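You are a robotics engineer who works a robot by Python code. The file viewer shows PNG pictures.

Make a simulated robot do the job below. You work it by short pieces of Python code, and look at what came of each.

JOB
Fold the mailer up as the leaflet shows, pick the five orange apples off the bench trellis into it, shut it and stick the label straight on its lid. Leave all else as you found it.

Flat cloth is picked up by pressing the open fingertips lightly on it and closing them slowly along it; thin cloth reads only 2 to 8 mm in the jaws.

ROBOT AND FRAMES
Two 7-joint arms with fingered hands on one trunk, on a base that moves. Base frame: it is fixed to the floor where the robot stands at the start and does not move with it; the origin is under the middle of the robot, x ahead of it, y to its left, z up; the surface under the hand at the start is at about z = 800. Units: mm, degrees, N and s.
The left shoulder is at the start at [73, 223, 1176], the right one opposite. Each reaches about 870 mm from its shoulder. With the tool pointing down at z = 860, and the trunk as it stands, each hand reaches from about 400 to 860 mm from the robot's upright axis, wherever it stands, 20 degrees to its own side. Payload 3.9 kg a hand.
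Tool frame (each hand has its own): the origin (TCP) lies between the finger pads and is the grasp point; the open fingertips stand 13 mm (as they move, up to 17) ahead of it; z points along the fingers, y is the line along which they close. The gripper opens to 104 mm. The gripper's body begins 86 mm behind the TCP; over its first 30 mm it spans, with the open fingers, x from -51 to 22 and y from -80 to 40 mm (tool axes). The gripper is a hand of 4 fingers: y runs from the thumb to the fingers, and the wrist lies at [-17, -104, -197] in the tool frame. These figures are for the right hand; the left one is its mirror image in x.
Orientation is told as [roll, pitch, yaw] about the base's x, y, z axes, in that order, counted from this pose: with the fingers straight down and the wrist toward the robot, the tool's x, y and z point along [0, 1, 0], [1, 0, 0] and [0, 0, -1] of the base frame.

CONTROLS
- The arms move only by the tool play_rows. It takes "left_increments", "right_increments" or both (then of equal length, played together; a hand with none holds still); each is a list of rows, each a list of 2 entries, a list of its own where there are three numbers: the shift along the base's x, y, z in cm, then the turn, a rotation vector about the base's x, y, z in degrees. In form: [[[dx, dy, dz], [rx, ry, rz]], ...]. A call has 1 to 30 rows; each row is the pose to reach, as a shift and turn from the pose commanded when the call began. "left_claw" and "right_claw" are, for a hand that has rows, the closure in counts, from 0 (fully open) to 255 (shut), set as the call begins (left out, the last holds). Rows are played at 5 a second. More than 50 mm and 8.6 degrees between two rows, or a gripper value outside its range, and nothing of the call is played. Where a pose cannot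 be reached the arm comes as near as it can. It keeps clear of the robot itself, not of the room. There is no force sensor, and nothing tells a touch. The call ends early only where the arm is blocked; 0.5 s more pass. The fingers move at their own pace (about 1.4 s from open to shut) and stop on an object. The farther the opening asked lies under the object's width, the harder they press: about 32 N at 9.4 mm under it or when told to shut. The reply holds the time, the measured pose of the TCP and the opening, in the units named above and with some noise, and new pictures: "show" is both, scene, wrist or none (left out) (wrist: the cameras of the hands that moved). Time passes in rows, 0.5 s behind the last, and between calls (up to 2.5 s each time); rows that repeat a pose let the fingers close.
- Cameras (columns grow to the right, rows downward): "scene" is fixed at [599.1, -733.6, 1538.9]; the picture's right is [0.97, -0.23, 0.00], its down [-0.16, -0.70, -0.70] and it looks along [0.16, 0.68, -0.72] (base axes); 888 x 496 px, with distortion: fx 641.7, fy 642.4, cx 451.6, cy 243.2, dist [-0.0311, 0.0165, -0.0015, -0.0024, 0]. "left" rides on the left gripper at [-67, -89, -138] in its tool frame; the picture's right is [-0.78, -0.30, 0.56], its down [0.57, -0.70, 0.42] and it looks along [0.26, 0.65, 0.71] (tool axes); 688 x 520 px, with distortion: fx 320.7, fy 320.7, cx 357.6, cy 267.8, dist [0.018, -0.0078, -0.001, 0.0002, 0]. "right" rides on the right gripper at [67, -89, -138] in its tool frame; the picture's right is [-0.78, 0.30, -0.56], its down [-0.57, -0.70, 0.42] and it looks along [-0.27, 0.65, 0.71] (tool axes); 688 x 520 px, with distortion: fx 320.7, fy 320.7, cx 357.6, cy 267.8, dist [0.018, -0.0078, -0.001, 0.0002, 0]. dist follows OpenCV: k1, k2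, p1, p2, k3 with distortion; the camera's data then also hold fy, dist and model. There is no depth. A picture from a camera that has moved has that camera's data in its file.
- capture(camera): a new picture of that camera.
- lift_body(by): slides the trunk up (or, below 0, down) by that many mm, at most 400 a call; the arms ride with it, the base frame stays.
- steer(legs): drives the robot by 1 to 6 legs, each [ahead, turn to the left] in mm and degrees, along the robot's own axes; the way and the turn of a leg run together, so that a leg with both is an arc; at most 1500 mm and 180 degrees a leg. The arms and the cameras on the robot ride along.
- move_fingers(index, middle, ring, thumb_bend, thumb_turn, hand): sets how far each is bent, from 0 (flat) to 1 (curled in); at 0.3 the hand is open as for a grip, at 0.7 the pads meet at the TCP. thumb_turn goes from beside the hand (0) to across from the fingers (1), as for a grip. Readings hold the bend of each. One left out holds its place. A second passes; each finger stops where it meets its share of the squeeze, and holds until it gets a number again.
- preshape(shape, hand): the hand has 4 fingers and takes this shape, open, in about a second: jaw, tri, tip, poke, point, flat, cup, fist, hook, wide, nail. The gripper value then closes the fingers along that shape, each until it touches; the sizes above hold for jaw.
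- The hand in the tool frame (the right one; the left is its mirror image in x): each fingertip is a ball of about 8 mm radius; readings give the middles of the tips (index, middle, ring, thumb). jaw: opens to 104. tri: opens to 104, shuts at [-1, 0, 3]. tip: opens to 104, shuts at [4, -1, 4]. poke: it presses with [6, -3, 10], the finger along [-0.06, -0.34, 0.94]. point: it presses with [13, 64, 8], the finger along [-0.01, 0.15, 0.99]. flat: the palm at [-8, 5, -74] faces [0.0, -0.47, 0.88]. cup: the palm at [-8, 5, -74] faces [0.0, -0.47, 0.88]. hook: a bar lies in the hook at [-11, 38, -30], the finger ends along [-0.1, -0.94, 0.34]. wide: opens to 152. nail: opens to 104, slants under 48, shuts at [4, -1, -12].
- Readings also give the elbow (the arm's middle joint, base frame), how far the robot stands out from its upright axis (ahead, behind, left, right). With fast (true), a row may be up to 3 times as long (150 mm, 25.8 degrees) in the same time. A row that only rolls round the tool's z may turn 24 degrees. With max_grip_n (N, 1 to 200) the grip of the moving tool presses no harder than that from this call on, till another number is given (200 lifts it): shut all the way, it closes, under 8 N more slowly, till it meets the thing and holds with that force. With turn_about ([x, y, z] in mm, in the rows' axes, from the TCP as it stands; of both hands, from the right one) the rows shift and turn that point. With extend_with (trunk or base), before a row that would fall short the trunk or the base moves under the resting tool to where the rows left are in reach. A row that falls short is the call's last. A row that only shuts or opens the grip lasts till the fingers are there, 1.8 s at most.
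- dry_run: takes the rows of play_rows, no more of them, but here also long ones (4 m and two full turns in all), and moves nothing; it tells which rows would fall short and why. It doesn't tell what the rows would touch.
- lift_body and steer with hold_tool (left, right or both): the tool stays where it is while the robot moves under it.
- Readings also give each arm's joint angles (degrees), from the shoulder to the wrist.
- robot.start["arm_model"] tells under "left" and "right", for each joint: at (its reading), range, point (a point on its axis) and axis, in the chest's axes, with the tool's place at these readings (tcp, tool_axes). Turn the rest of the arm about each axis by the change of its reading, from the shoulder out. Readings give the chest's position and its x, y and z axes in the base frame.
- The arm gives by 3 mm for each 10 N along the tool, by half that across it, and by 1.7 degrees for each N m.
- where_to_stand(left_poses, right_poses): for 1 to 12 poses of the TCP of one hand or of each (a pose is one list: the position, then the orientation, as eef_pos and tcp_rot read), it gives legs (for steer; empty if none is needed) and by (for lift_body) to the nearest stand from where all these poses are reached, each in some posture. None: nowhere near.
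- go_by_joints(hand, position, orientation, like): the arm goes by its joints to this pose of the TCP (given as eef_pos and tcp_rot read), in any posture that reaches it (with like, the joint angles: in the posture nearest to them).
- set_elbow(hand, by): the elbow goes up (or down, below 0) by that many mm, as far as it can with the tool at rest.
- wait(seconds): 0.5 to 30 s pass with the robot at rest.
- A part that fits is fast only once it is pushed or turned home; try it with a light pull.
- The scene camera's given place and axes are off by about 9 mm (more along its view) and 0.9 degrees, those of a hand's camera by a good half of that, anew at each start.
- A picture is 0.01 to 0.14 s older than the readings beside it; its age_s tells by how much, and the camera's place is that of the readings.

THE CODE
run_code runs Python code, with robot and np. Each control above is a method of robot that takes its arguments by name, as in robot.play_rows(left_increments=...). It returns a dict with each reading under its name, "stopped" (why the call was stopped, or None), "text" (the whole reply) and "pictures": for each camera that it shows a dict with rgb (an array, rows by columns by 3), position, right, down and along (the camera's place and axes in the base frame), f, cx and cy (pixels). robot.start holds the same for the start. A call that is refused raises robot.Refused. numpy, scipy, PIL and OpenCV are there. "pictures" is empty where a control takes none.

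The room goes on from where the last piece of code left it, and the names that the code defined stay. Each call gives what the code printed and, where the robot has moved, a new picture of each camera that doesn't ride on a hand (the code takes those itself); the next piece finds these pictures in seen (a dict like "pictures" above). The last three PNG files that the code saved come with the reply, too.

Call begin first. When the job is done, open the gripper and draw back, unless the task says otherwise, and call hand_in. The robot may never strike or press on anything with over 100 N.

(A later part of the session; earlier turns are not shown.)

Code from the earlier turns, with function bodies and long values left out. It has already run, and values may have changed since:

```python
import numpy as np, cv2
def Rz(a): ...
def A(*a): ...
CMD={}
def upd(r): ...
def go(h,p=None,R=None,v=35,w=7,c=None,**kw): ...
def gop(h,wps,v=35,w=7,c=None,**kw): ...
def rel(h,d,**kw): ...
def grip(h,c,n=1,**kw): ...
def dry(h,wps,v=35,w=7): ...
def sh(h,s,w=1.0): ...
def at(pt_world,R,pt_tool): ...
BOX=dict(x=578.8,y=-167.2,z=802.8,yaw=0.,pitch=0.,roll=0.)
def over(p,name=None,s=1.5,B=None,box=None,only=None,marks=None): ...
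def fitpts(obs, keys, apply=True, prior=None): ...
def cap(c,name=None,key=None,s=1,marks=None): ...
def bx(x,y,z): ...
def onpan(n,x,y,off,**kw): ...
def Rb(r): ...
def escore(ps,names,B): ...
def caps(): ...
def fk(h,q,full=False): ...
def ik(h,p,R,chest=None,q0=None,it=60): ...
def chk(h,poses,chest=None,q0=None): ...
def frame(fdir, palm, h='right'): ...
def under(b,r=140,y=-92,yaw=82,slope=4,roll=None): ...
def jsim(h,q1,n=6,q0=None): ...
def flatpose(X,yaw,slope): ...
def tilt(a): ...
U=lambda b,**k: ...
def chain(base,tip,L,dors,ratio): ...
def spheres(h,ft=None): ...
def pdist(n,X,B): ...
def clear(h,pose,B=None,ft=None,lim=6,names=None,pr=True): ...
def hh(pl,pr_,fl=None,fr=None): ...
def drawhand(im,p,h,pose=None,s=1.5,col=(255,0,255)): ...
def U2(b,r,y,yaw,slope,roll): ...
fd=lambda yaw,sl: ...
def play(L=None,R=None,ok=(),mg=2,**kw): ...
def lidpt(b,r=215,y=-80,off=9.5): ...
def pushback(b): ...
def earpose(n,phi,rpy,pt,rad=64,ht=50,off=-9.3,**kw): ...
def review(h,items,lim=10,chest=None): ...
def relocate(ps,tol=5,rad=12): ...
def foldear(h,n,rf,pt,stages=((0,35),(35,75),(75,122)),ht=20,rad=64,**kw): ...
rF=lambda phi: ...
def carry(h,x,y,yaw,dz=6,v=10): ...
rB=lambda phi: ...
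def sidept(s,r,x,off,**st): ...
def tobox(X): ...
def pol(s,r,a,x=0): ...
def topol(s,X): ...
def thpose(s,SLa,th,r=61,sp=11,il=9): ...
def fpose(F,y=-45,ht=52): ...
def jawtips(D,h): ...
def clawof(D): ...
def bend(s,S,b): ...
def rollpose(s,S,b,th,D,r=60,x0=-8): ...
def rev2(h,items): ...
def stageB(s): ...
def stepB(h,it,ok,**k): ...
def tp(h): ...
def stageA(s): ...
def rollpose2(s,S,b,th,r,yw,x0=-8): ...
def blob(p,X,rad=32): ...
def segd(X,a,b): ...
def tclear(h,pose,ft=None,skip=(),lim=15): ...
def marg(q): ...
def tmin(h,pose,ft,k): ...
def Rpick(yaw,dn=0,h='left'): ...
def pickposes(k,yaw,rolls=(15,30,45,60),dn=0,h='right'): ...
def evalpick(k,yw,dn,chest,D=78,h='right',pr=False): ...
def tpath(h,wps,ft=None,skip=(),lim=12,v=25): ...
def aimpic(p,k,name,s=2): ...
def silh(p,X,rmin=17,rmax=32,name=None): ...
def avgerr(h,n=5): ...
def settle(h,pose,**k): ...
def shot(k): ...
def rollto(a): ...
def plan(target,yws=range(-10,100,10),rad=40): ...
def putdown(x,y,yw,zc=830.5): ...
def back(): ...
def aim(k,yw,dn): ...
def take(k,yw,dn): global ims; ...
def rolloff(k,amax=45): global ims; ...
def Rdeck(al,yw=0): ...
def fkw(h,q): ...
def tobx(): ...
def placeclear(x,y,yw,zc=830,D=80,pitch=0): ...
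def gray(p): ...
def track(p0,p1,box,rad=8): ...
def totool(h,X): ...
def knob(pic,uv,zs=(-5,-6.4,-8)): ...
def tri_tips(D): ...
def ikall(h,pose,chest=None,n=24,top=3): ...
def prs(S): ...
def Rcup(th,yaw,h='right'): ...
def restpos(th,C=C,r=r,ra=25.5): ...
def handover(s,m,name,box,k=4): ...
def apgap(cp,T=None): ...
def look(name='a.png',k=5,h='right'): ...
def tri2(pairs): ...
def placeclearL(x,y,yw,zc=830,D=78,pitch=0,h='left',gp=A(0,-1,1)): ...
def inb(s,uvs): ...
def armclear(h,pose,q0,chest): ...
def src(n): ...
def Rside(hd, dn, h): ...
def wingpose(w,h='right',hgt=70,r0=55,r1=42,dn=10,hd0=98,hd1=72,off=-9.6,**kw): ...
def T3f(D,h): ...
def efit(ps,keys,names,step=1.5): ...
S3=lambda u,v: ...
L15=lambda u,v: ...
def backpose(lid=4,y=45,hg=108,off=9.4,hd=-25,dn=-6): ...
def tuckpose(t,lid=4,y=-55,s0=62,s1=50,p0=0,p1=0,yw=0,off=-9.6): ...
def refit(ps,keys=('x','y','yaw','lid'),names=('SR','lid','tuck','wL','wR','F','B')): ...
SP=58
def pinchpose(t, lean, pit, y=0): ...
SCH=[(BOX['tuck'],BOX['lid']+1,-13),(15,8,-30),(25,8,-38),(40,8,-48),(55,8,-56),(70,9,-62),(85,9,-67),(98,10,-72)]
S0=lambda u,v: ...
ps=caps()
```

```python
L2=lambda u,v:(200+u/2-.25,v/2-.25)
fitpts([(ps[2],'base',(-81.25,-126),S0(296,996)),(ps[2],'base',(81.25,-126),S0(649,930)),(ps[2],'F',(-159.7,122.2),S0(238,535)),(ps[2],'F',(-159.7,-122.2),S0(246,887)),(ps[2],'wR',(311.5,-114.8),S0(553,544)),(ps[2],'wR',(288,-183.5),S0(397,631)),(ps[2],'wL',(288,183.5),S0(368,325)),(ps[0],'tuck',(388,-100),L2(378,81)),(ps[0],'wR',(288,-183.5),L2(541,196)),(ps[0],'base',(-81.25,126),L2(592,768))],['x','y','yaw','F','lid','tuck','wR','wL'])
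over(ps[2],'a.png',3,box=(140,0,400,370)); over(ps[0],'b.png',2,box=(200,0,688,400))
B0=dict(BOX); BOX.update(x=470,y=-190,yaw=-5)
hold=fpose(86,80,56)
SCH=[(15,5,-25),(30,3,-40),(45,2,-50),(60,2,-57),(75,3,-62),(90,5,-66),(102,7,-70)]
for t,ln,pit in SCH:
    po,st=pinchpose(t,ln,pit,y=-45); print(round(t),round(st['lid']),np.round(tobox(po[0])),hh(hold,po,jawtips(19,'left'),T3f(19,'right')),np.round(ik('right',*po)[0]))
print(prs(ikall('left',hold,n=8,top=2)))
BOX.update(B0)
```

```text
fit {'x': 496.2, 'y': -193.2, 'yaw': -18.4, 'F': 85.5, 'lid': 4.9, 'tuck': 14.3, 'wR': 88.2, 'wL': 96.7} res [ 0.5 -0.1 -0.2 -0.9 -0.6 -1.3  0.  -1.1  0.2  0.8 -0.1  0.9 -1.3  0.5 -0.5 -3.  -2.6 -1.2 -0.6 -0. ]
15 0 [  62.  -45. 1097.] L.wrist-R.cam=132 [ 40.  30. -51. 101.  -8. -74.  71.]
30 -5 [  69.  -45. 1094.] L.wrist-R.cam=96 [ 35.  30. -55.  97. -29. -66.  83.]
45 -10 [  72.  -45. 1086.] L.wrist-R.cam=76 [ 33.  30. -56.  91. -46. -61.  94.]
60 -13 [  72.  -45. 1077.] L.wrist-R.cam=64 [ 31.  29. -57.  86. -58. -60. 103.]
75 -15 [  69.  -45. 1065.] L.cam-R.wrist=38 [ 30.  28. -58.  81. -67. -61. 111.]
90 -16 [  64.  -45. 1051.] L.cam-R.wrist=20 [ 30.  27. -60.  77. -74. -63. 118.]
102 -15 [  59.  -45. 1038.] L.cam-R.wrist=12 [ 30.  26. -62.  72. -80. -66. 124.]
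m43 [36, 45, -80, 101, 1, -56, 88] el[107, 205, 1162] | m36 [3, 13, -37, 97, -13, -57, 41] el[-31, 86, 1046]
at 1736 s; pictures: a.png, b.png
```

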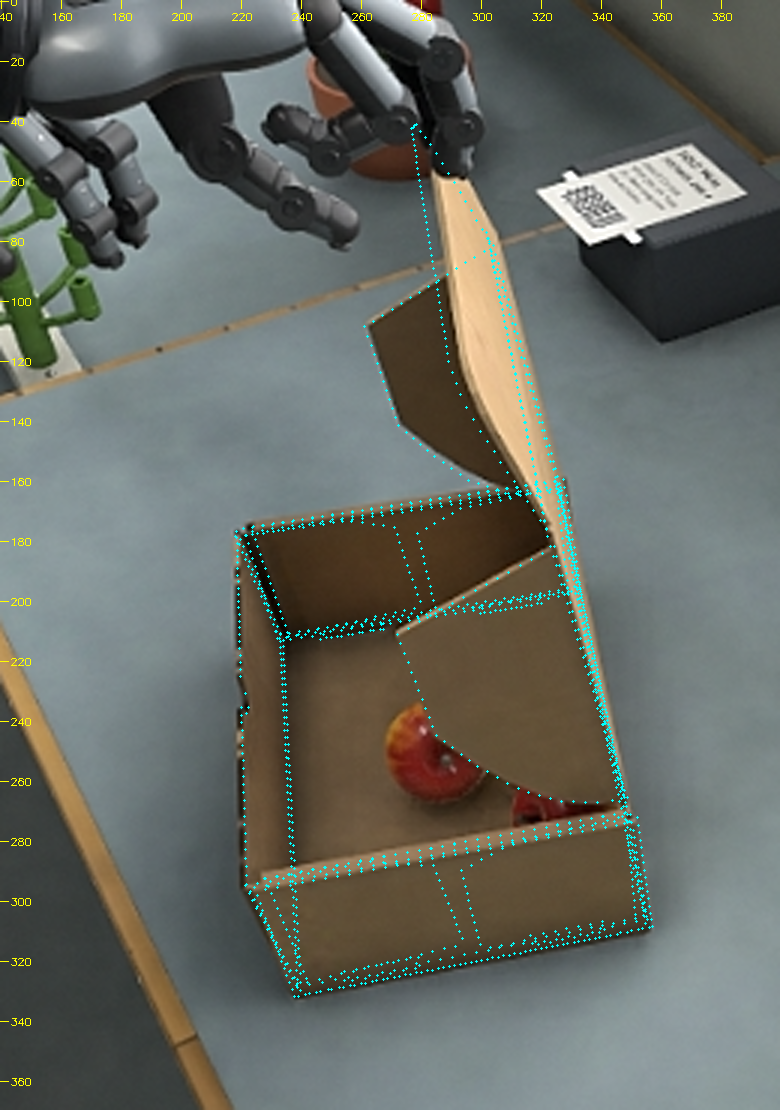

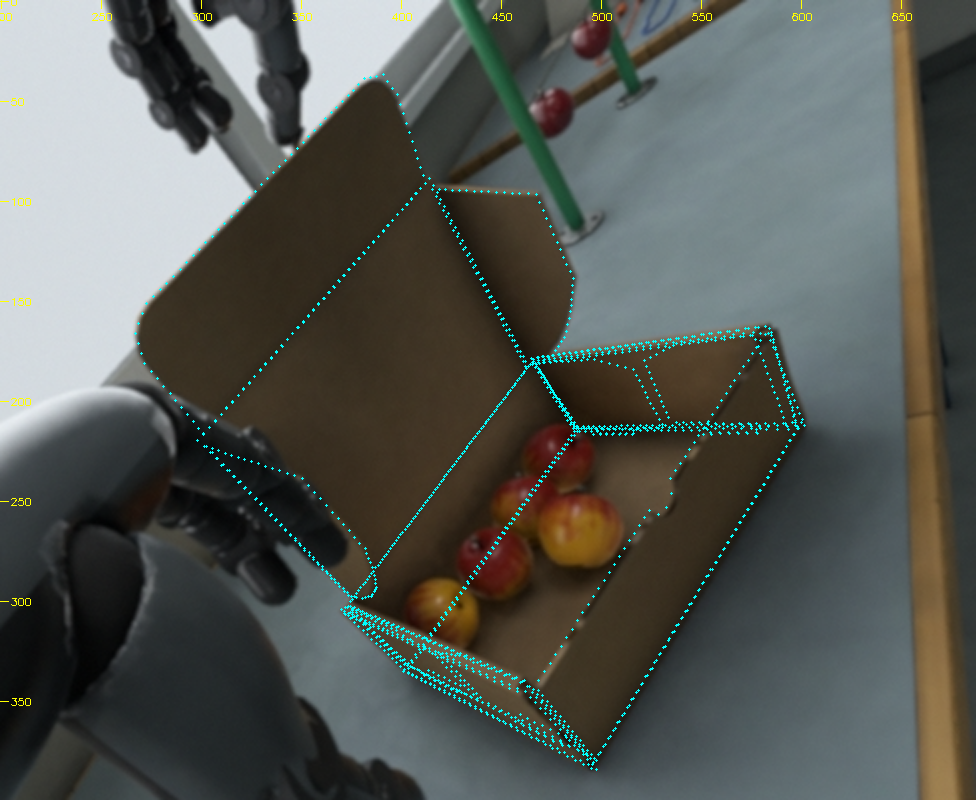

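```python
rel('right',[-10,-50,20],v=15,quiet=True)
sh('left','jaw',1.0); grip('left',185,n=3,quiet=True)
hold=fpose(85.5,68,56)
gop('left',[(hold[0]+A(-10,20,90),hold[1]),(hold[0]+A(0,0,60),hold[1])],v=25,quiet=True,mg=5)
go('left',*hold,v=10); grip('left',255,n=4,max_grip_n=35,ok='all',quiet=True); tp('left')
carry('left',468,-190,-4,dz=0,v=5)
rel('left',[0,0,-4],v=3,ok='all',quiet=True); tp('left')
ps=caps(); over(ps[2],'a.png',3,box=(140,0,400,370)); over(ps[0],'b.png',1.5)
```

```text
jaw [0.3, 0.3, 0.3, 0.3, 0.97] [[-11.4, 59.1, 3.1], [11.0, 60.8, 4.1], [35.2, 59.1, 0.6], [0.1, -59.5, 0.7]]
  L p=[ 437.97 -100.99  858.  ] rpy=[ -0.1  -4.4 -18.5] err=[1.77 0.58 0.59] aerr=0.2 gap=27.3 j=[27, 38, -61, 93, 9, -44, 55] elb=[80, 183, 1123] t=1745.3
gap 0.0 [-78.66  62.07 855.39] [-78.6   79.17 854.52] [-78.91  97.98 858.34] [-91.77  68.84 854.21] err [1.41 0.18 0.59]
  L p=[ 388.14 -116.26  858.2 ] rpy=[ 0.1 -4.6 -4.3] err=[ 1.03 -0.09  0.79] aerr=0.3 gap=0.0 j=[19, 33, -60, 99, -7, -59, 70] elb=[42, 165, 1096] t=1750.0
gap 0.0 [-78.78  60.   855.18] [-78.79  77.1  854.4 ] [-80.28  96.59 858.22] [-91.92  66.72 853.98] err [ 1.02 -1.57  4.39]
at 1751 s; pictures: scene, a.png, b.png
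```

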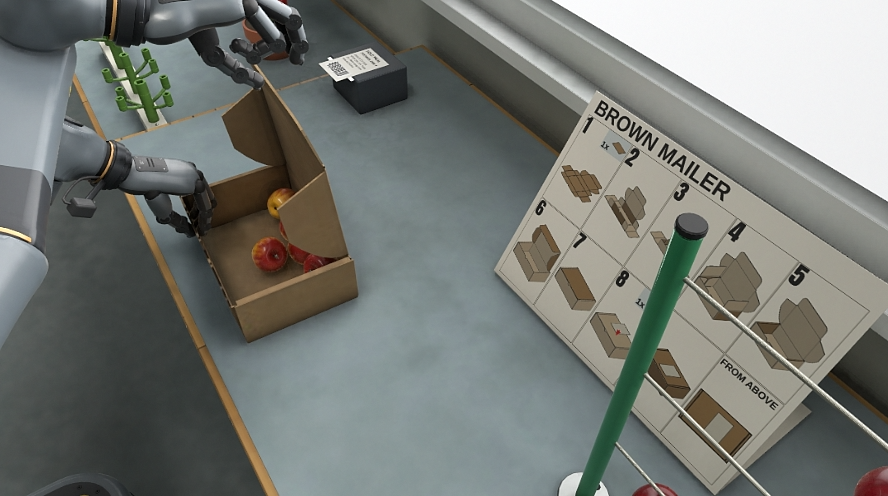

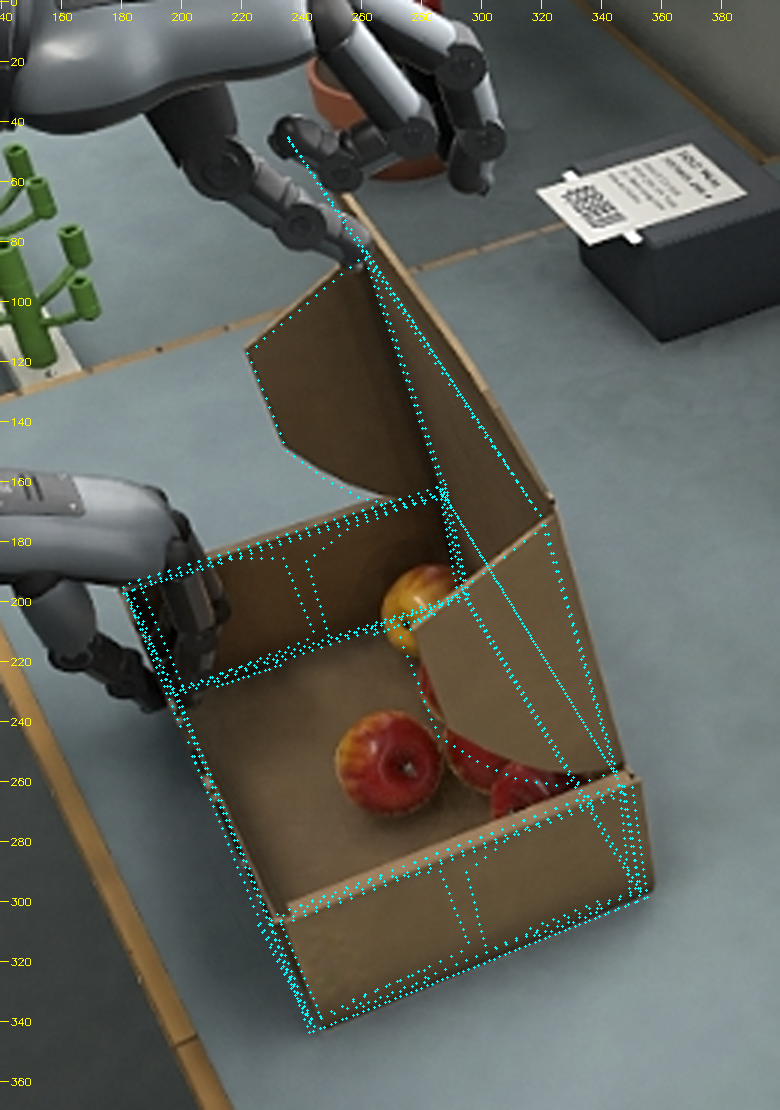

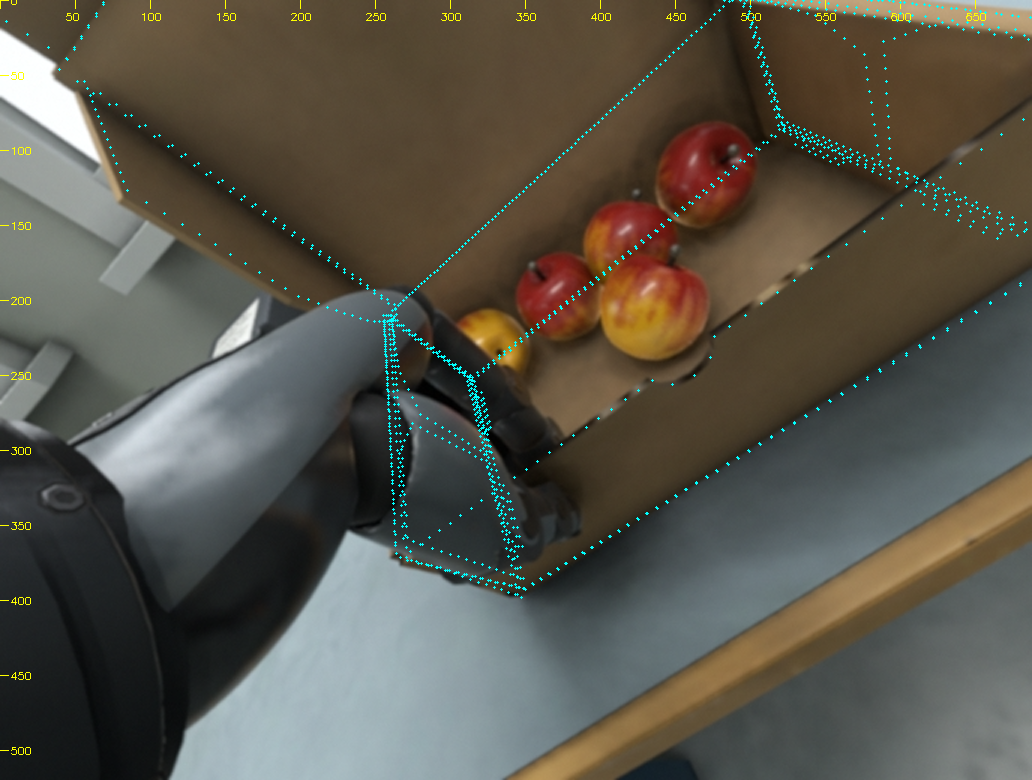

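```python
fitpts([(ps[2],'base',(-81.25,-126),S0(317,1030)),(ps[2],'base',(81.25,-126),S0(653,890)),(ps[2],'F',(-159.7,122.2),S0(125,591)),(ps[2],'F',(-159.7,-122.2),S0(274,920)),(ps[2],'wR',(311.5,-114.8),S0(553,512)),(ps[2],'wR',(288,-183.5),S0(412,621)),(ps[2],'wL',(288,183.5),S0(246,350))],['x','y','yaw','F','lid','wR','wL'])
BOX['tuck']=12; YP=-55
a0=np.degrees(np.arctan2(SP*np.sin(np.radians(12)),158.6+SP*np.cos(np.radians(12))))
po,st=pinchpose(12,BOX['lid']+BOX['B']-90+a0,-18,y=YP); print(st,tobox(CMD['right'][0]),tobox(po[0]))
go('right',po[0]-po[1][:,2]*55,po[1],v=15,quiet=True); go('right',*po,v=8)
grip('right',255,n=4,max_grip_n=35,ok='all',quiet=True); tp('right')
SCH=[(15,5,-25),(30,3,-40),(45,2,-50),(60,2,-57),(75,3,-62),(90,5,-66),(102,7,-70)]
gop('right',[pinchpose(*s_,y=YP)[0] for s_ in SCH[:4]],v=3,w=3,ok='all',quiet=True); tp('right'); tp('left')
BOX.update(pinchpose(50,2,0)[1]); ps=caps(); over(ps[2],'a.png',3,box=(140,0,400,370)); over(ps[1],'b.png',1.5)
```

```text
fit {'x': 468.2, 'y': -188.7, 'yaw': -2.5, 'F': 87.4, 'lid': 3.7, 'wR': 90.7, 'wL': 97.7} res [ 1.5 -0.2 -1.6  0.2 -0.8 -0.9  0.2 -0.5  1.3  0.9 -0.9  0.5  0.1 -0.1]
{'tuck': 12, 'lid': np.float64(3.6612614291862684)} [  45.69  -64.71 1156.14] [  53.13  -55.   1097.05]
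  R p=[ 517.89 -246.6  1096.9 ] rpy=[ -0.  -17.9  -2.5] err=[-1.01 -0.69 -0.15] aerr=0.1 gap=33.8 j=[41, 31, -48, 103, 3, -77, 65] elb=[147, -515, 1156] t=1754.1
gap 0.0 [  58.82  -48.13 1096.21] [  60.06  -66.13 1094.81] [  26.72  -85.42 1152.62] [  46.99  -56.56 1092.57] err [-0.56 -0.32 -0.35]
gap 0.0 [  78.71  -48.82 1087.97] [  79.07  -66.01 1086.41] [  14.25  -85.95 1113.69] [  69.82  -56.09 1078.38] err [-0.97 -0.15  6.54]
gap 0.0 [-77.35  60.88 855.18] [-76.81  77.97 854.43] [-75.99  97.64 858.53] [-90.26  68.02 853.97] err [ 0.96 -1.45  4.39]
at 1760 s; pictures: scene, a.png, b.png
```

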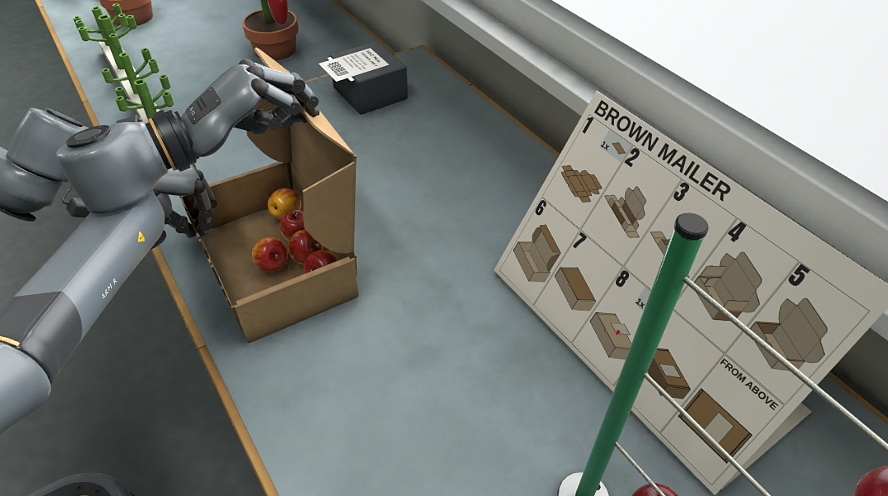

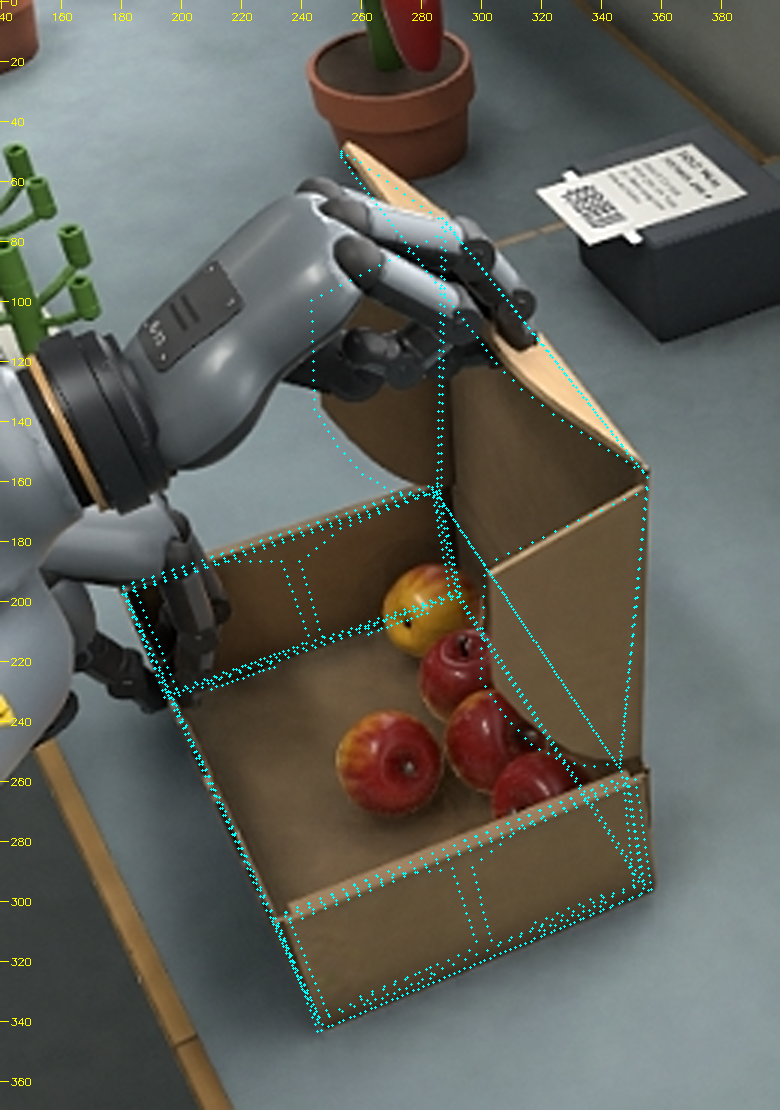

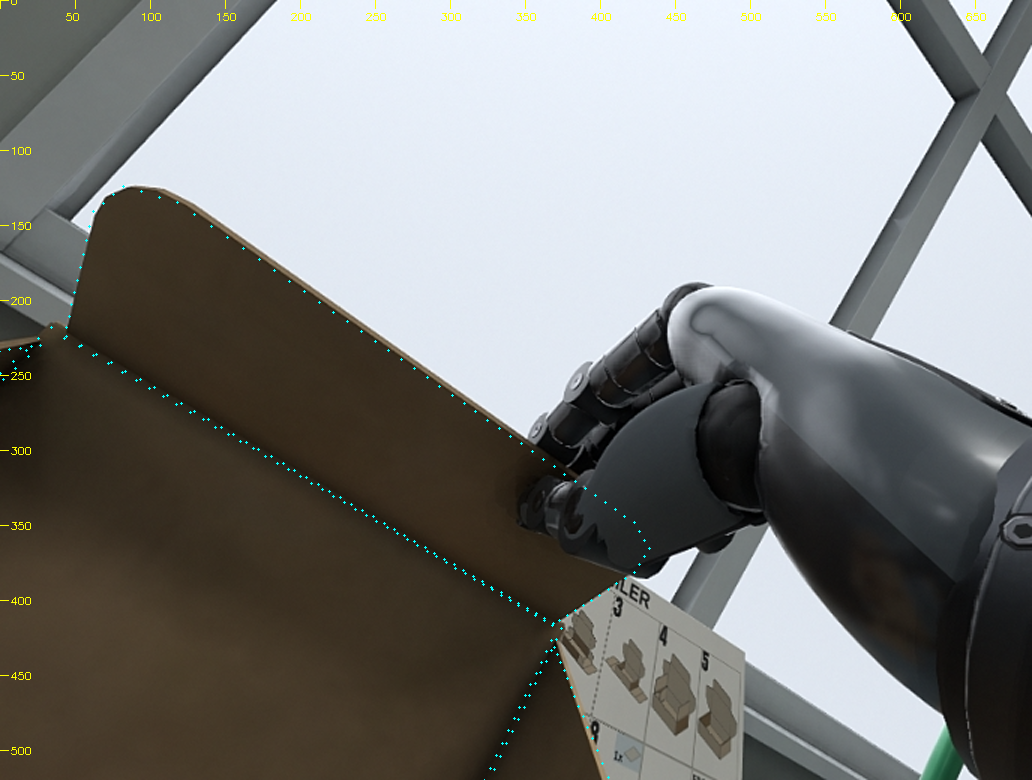

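```python
gop('right',[pinchpose(*s_,y=YP)[0] for s_ in SCH[4:6]],v=3,w=3,ok='all',quiet=True); tp('right'); s1=cap('scene')
print(hh(CMD['left'],pinchpose(*SCH[6],y=YP)[0]))
gop('right',[pinchpose(*SCH[6],y=YP)[0]],v=3,w=3,ok='all',quiet=True); tp('right')
BOX.update(pinchpose(97,7,0)[1]); ps=caps(); over(ps[2],'a.png',3,box=(140,0,400,370)); over(ps[1],'b.png',1.5)
```

```text
gap 0.0 [  67.3   -49.42 1056.93] [  69.    -66.41 1056.03] [   2.36  -86.34 1074.73] [  62.17  -55.86 1044.57] err [-0.41 -0.64  2.9 ]
L.cam-R.wrist=14
gap 0.0 [  60.87  -47.27 1046.13] [  60.8   -64.17 1046.37] [  -5.4   -83.96 1058.69] [  56.76  -53.75 1033.42] err [-1.83  1.57  4.22]
at 1764 s; pictures: scene, a.png, b.png
```

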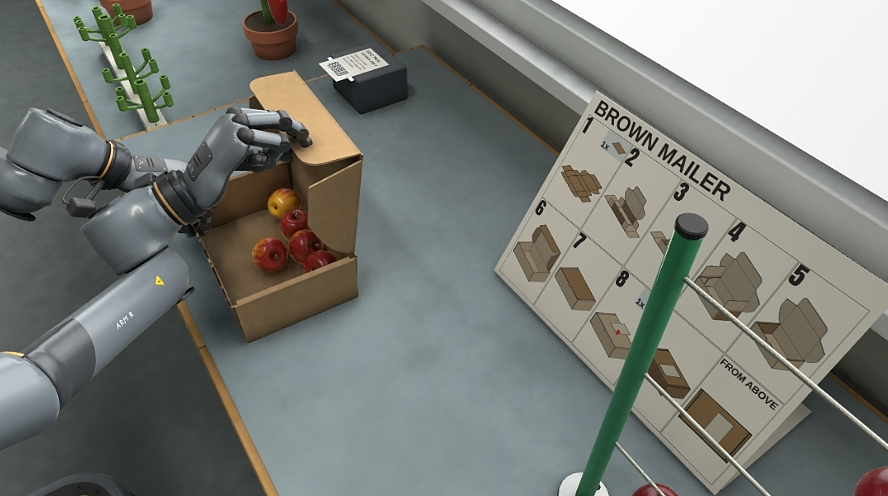

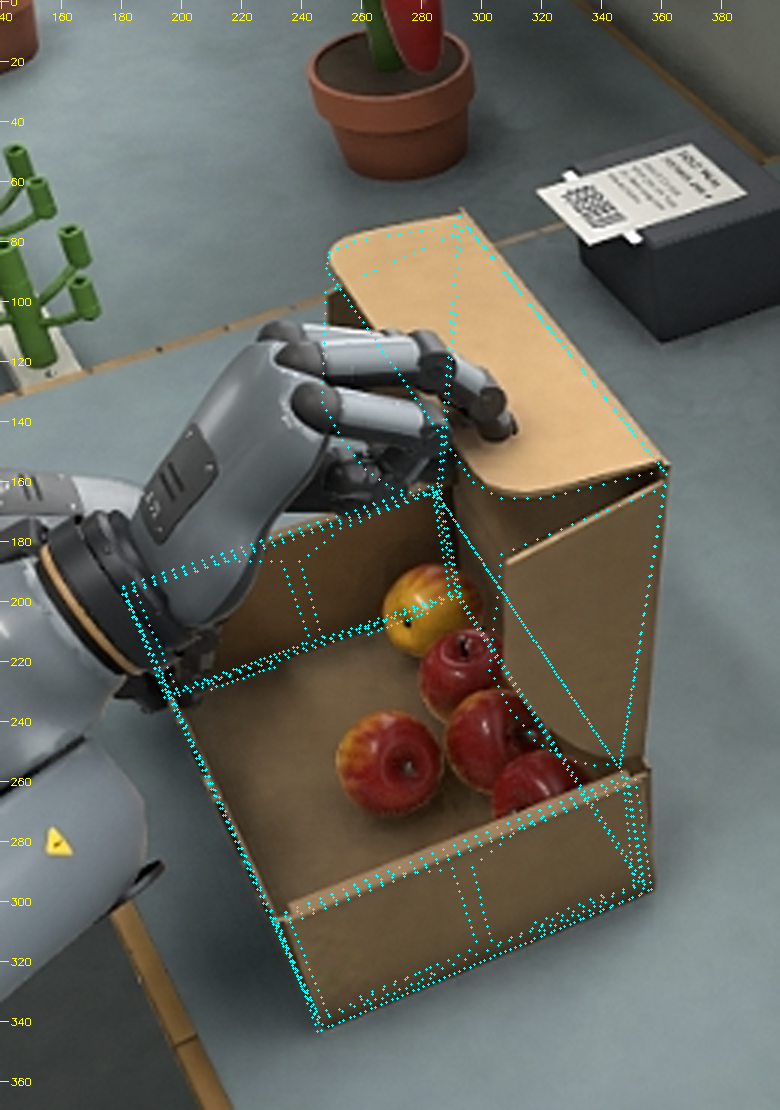

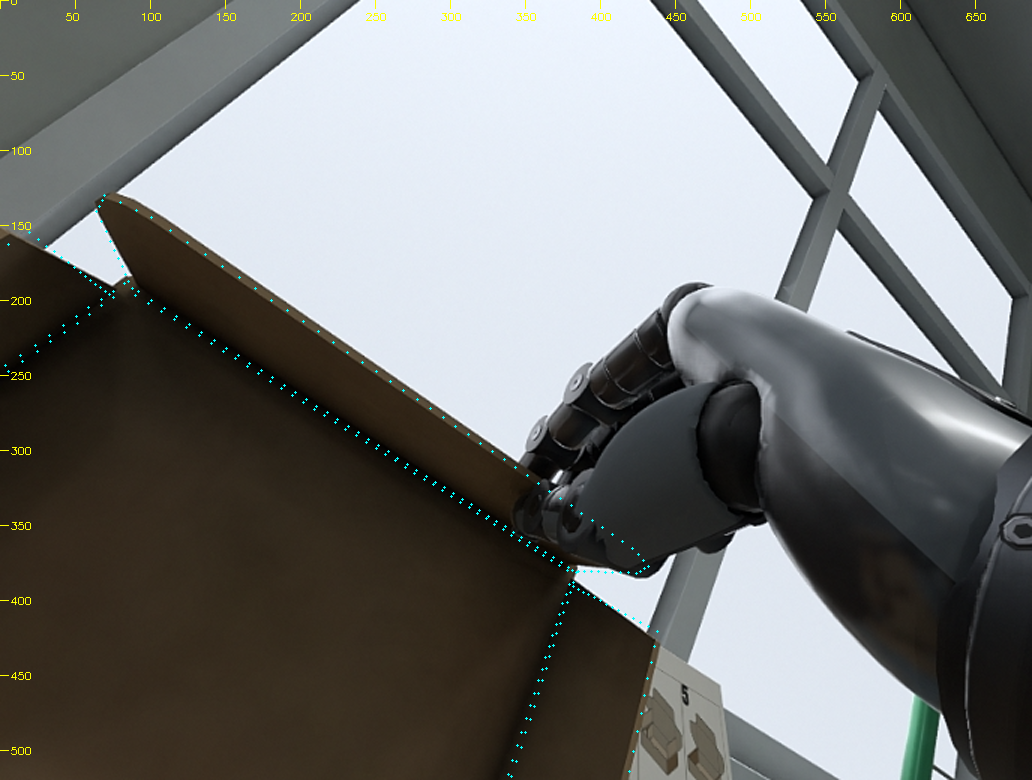

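```python
gop('right',[pinchpose(*s_,y=YP)[0] for s_ in ((90,8,-66),(78,9,-62),(66,10,-58))],v=4,w=3,ok='all',quiet=True); tp('right')
def swing(l,t,pit,y=YP): return at(onpan('tuck',318.2+SP,y,0,tuck=t,lid=l),Rb([0,pit,0]),A(0,-1,3))
for l,pit in ((0,-58),(10,-60),(20,-63),(30,-66),(36,-68)):
    po=swing(l,64,pit); B={**BOX,'lid':l,'tuck':64}
    print(l,np.round(tobox(po[0])),hh(CMD['left'],po),'|',clear('left',CMD['left'],B,names=['tuck','lid','wL'],lim=40,pr=False),np.round(ik('right',*po)[0]))
```

```text
gap 0.0 [  50.69  -49.37 1072.19] [  50.7   -66.27 1072.36] [ -10.96  -86.27 1099.3 ] [  43.81  -55.81 1060.71] err [ 0.38 -0.62 -0.11]
0 [  25.  -55. 1066.] L.wrist-R.cam=32 |  [ 22.  30. -55.  94. -66. -58. 103.]
10 [  -6.  -55. 1054.] L.wrist-R.cam=16 |  [ 18.  31. -57.  95. -72. -60. 106.]
20 [ -35.  -55. 1037.] L.cam-R.cam=-3 | wL:palm=38 [ 15.  32. -59.  95. -79. -63. 111.]
30 [ -60.  -55. 1014.] L.cam-R.cam=6 | wL:palm=18 [ 13.  31. -61.  92. -86. -67. 117.]
36 [-73. -55. 999.] L.cam-R.palm=17 | wL:palm=5 tuck:palm=36 [ 12.  31. -63.  89. -90. -70. 121.]
at 1766 s; pictures: scene
```

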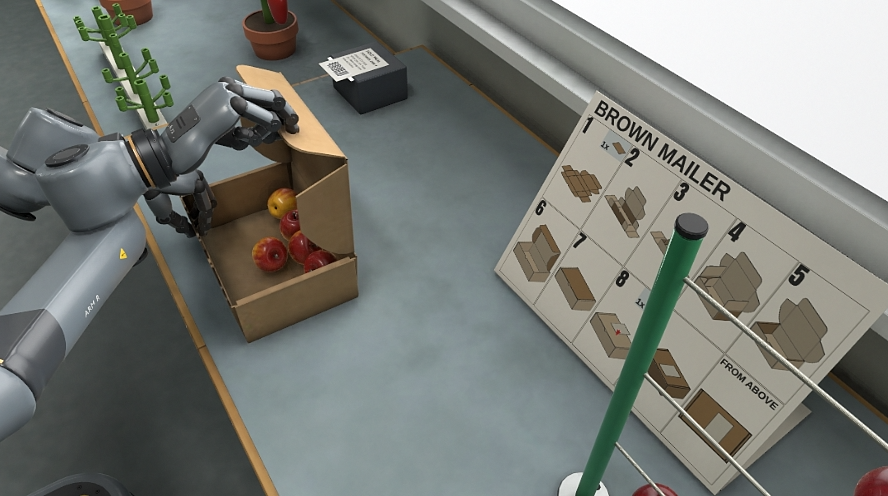

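```python
grip('right',255,n=3,max_grip_n=6,ok='all',quiet=True); grip('right',150,n=9,ok='all',quiet=True)
rel('right',-CMD['right'][1][:,2]*50+A(0,-10,5),v=10,ok='all',quiet=True,max_grip_n=200)
BOX.update(lid=0,tuck=60,B=87)
go('right',bx(-30,-190,1130),Rb([0,-20,20]),v=20,quiet=True)
ps=caps(); over(ps[2],'a.png',3,box=(140,0,400,370)); over(ps[1],'b.png',1.5); over(ps[0],'c.png',1.5)
```

```text
at 1774 s; pictures: scene, a.png, b.png, c.png
```

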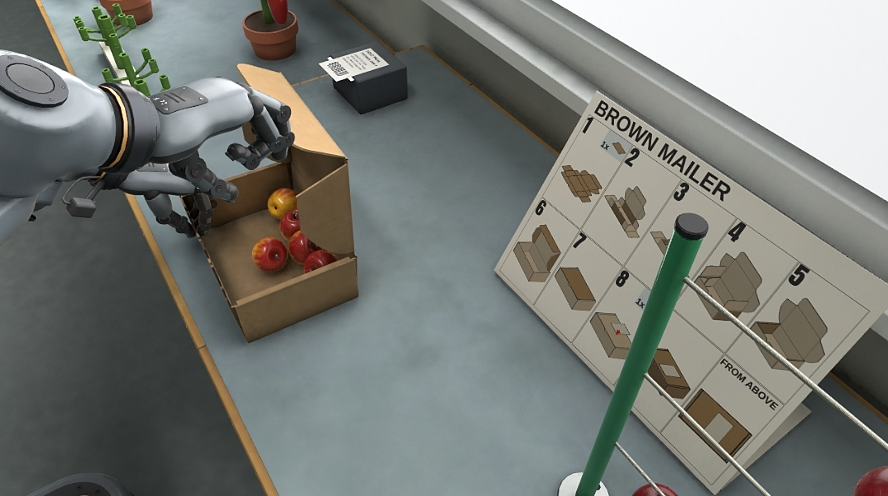

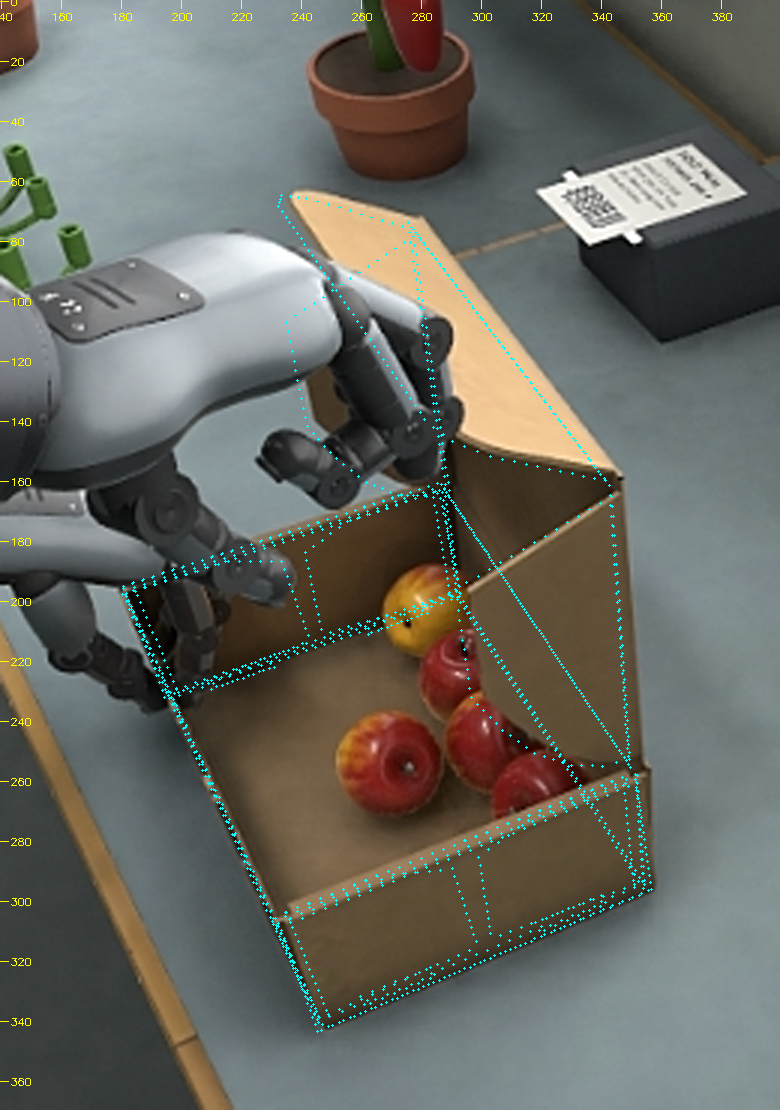

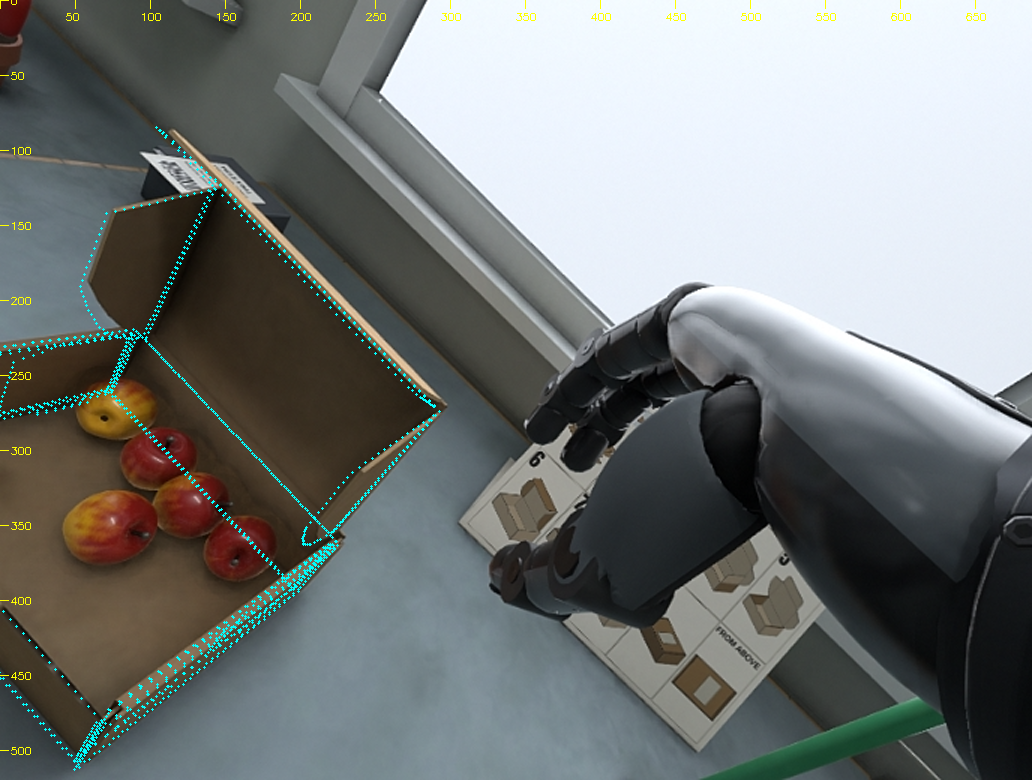

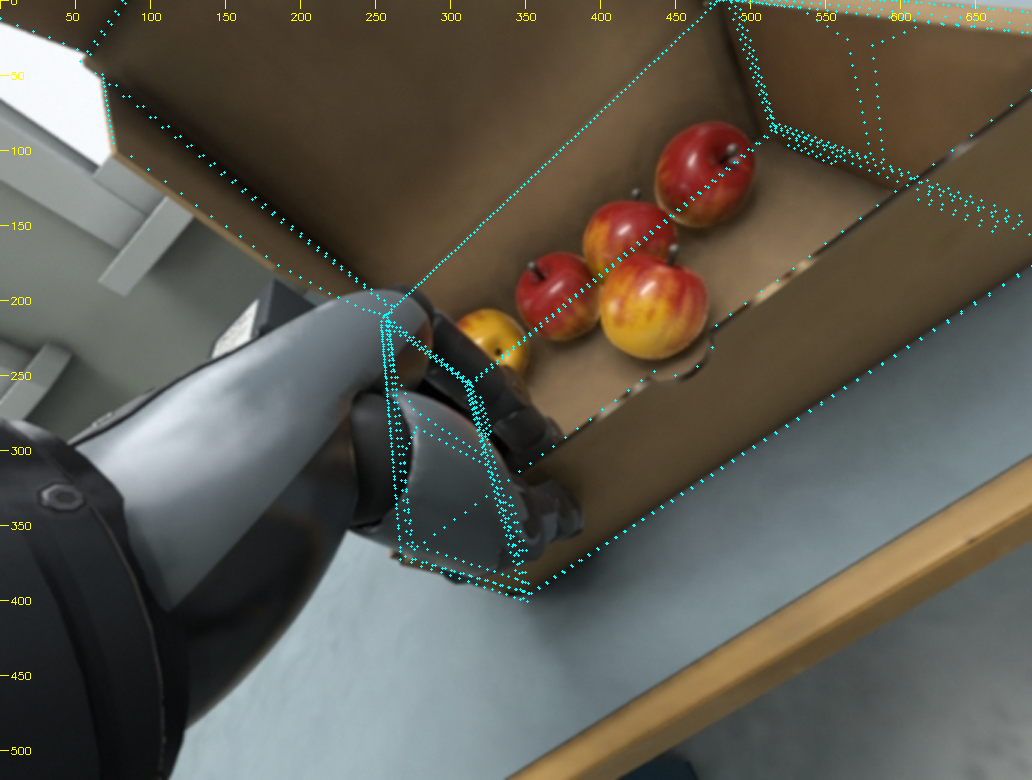

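```python
print(inb(ps[1],[L15(*u) for u in ((118,408),(158,457),(191,505),(241,548),(110,526))]))
rel('left',[0,0,4],v=3,ok='all',quiet=True); grip('left',185,n=3,ok='all',quiet=True,max_grip_n=200); rel('left',[0,0,75],v=12,ok='all',quiet=True)
go('left',bx(-60,230,1000),Rb([0,-15,-65]),v=25,quiet=True); sh('left','point',1.2)
ps=caps(); BOX.update(B=84.5,lid=1.5,tuck=59); over(ps[2],'a.png',3,box=(140,0,400,370)); over(ps[0],'b.png',1.5)
def lidpt(psi,d,y=0,off=-9.5,**k): return onpan('lid',318.2-d,y,off,lid=180-k.get('B',BOX['B'])-psi,**k)
def pull(psi,d,pit,D=120,y=0): T=jawtips(D,'right'); return at(lidpt(psi,d,y),Rb([0,pit,0]),(T[0]+T[1])/2)
q=None
for psi,d,pit in ((98,10,8),(93,10,8),(80,18,10),(70,26,12),(60,34,14),(50,42,14),(42,48,12),(34,50,6)):
    po=pull(psi,d,pit); B={**BOX,'lid':180-BOX['B']-min(psi,94)}; q,e,a,el,wr=ik('right',*po,None,q)
    print(psi,np.round(tobox(po[0])),clear('right',po,B,ft=T3f(120,'right'),lim=25,pr=False),np.round(q).astype(int),round(e))
```

```text
[(np.float64(61.1), np.float64(87.4)), (np.float64(57.6), np.float64(31.9)), (np.float64(50.6), np.float64(-18.8)), (np.float64(56.2), np.float64(-71.5)), (np.float64(-0.1), np.float64(-6.4))]
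point [0.3, 1.0, 1.0, 1.0, 0.87] [[-12.2, 63.0, -0.1], [11.6, -7.1, -55.4], [30.3, -9.9, -61.0], [-18.8, 30.0, -26.3]]
98 [  61.   -1. 1037.] tuck:ring2=-2 lid:idx2=5 [ 67  30 -70  81  46 -73  71] 0
93 [  48.   -1. 1039.] tuck:ring2=-5 lid:idx2=-3 [ 70  33 -75  86  49 -72  75] 0
80 [  16.   -1. 1034.] lid:idx2=-1 tuck:idx2=-1 [ 72  37 -79  93  52 -73  80] 0
70 [  -5.   -0. 1023.] lid:idx3=0 tuck:idx2=4 [ 73  38 -82  96  54 -72  82] 0
60 [ -22.   -1. 1010.] lid:idx3=0 tuck:ring1=7 [ 72  39 -83  98  55 -72  84] 0
50 [-36.  -0. 993.] lid:mid3=0 tuck:ring1=8 [ 70  39 -84 100  52 -72  86] 0
42 [-44.  -1. 977.] lid:mid3=0 tuck:ring2=11 [ 67  38 -84 101  46 -72  88] 0
34 [-55.  -1. 958.] lid:mid3=0 tuck:ring2=12 [ 61  38 -84 103  33 -73  92] 0
at 1784 s; pictures: scene, a.png, b.png
```

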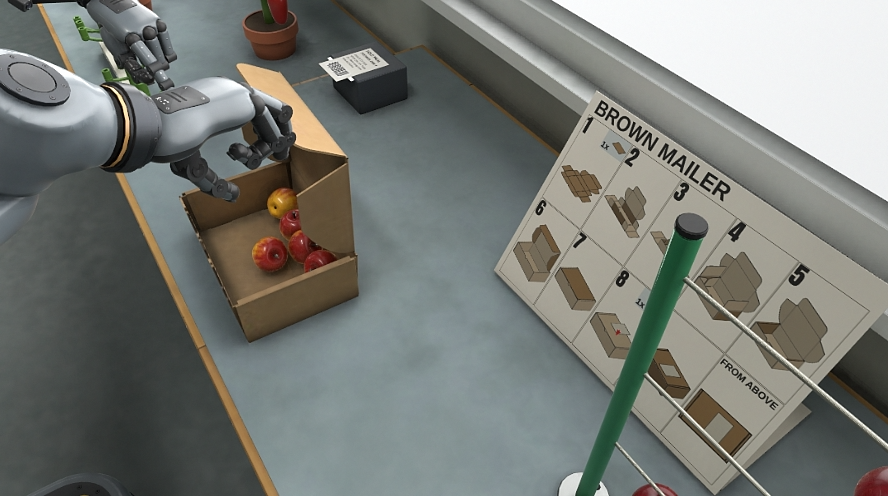

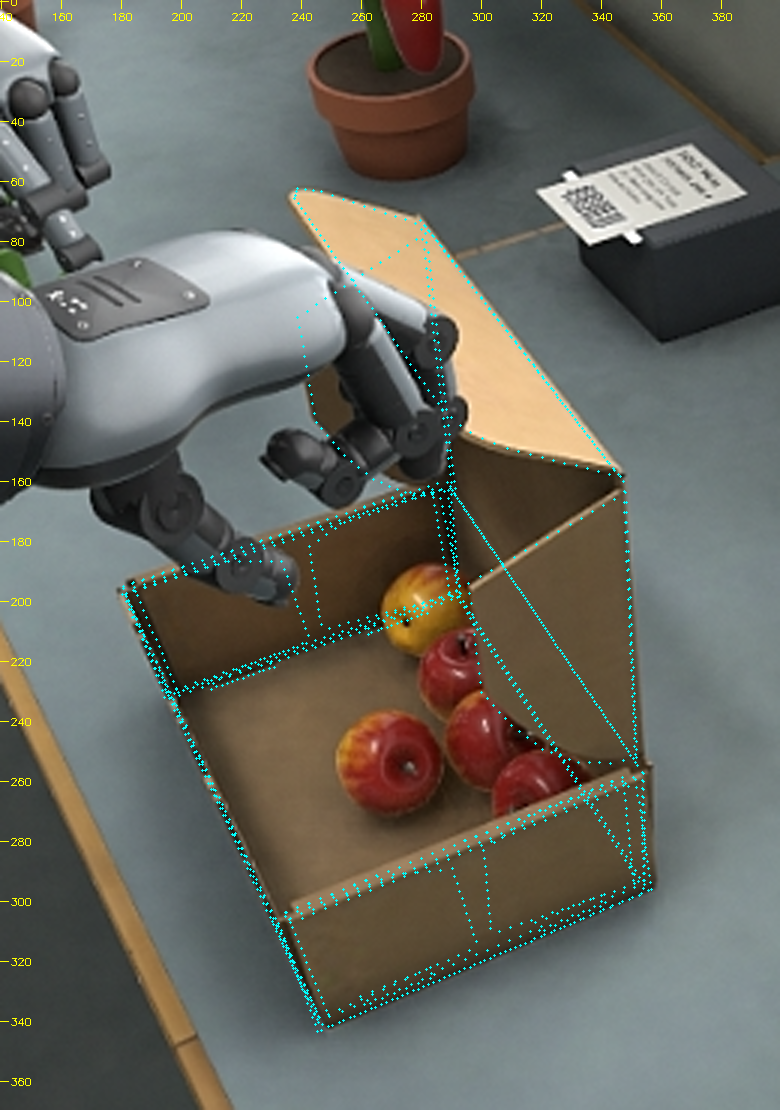

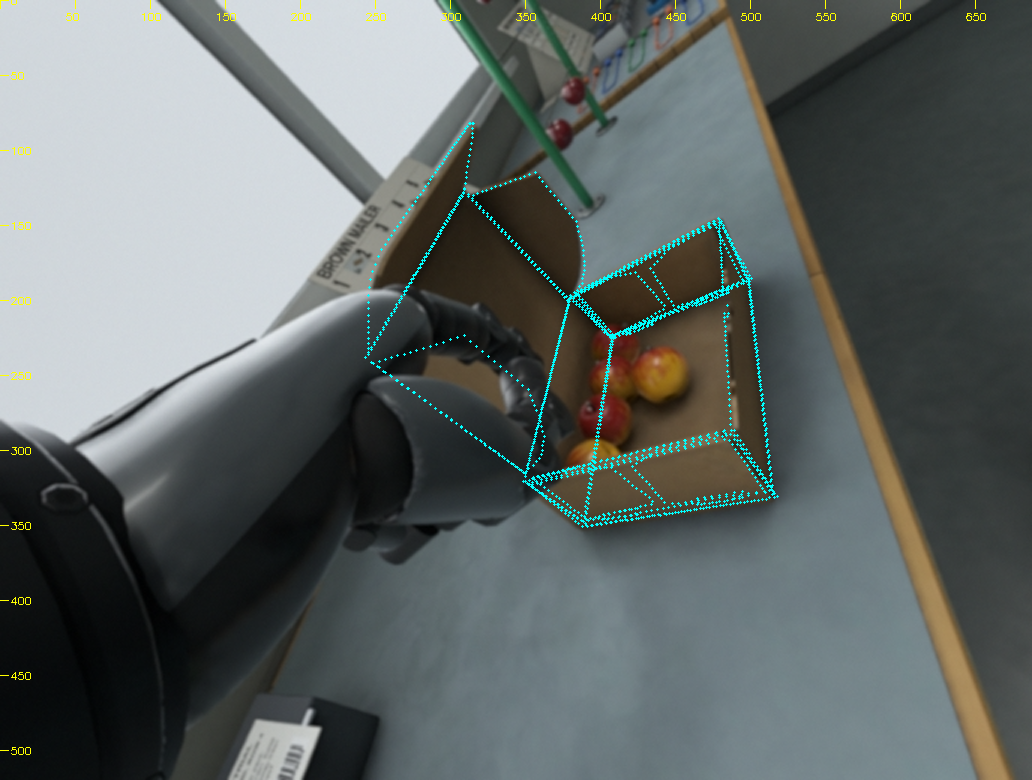

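```python
sh('right','jaw',1.2); grip('right',0,n=2,quiet=True)
PS=[(99,6,17),(93,6,17),(86,10,17),(80,14,17),(70,24,16),(60,33,14),(50,42,14),(42,48,12),(36,50,8)]
for psi,d,pit in PS[:5]: print(psi,clear('right',pull(psi,d,pit),{**BOX,'lid':180-BOX['B']-min(psi,94)},lim=12,pr=False))
p0_=pull(*PS[0]); w=[(bx(20,-80,1130),Rb([0,5,5])),(p0_[0]+A(-5,0,70),p0_[1]),p0_]
print(dry('right',w+[pull(*s_) for s_ in PS])[:200])
gop('right',w,v=15,mg=3)
gop('right',[pull(*s_) for s_ in PS[1:6]],v=6,ok=['lid','tuck'],quiet=True); tp('right')
BOX.update(lid=180-BOX['B']-60); ps=caps(); over(ps[2],'a.png',3,box=(140,0,400,370)); over(ps[0],'b.png',2,box=(200,50,620,420))
```

```text
jaw [0.31, 0.3, 0.3, 0.36, 0.98] [[12.5, 58.0, 2.6], [-11.4, 58.3, 3.9], [-34.9, 59.2, 1.0], [0.0, -59.0, 1.3]]
99 lid:idx3=11 tuck:idx3=11
93 lid:idx3=-2 tuck:idx3=-2
86 lid:idx3=-1 tuck:idx3=-1
80 lid:mid3=-1 tuck:idx2=1
70 lid:mid3=-1 tuck:idx2=5
every row is in reach
right fingertips at the last pose, as now bent (base frame): [[506.0, -5.0, 953.0], [513.0, -26.0, 951.0], [521.0, -49.0, 954.0], [398.0, -51.0, 971.0]]
  R p=[ 534.57 -191.7  1049.9 ] rpy=[-0.  16.9 -2.6] err=[0.15 0.33 0.36] aerr=0.2 gap=93.5 j=[70, 25, -65, 70, 56, -78, 61] elb=[230, -443, 1265] t=1792.2
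gap 92.3 [ 22.56  10.94 996.13] [ 33.66 -11.25 994.29] [ 34.35 -34.94 997.47] [ -80.6    -0.16 1025.11] err [-0.43  0.42  1.4 ]
at 1797 s; pictures: scene, a.png, b.png
```

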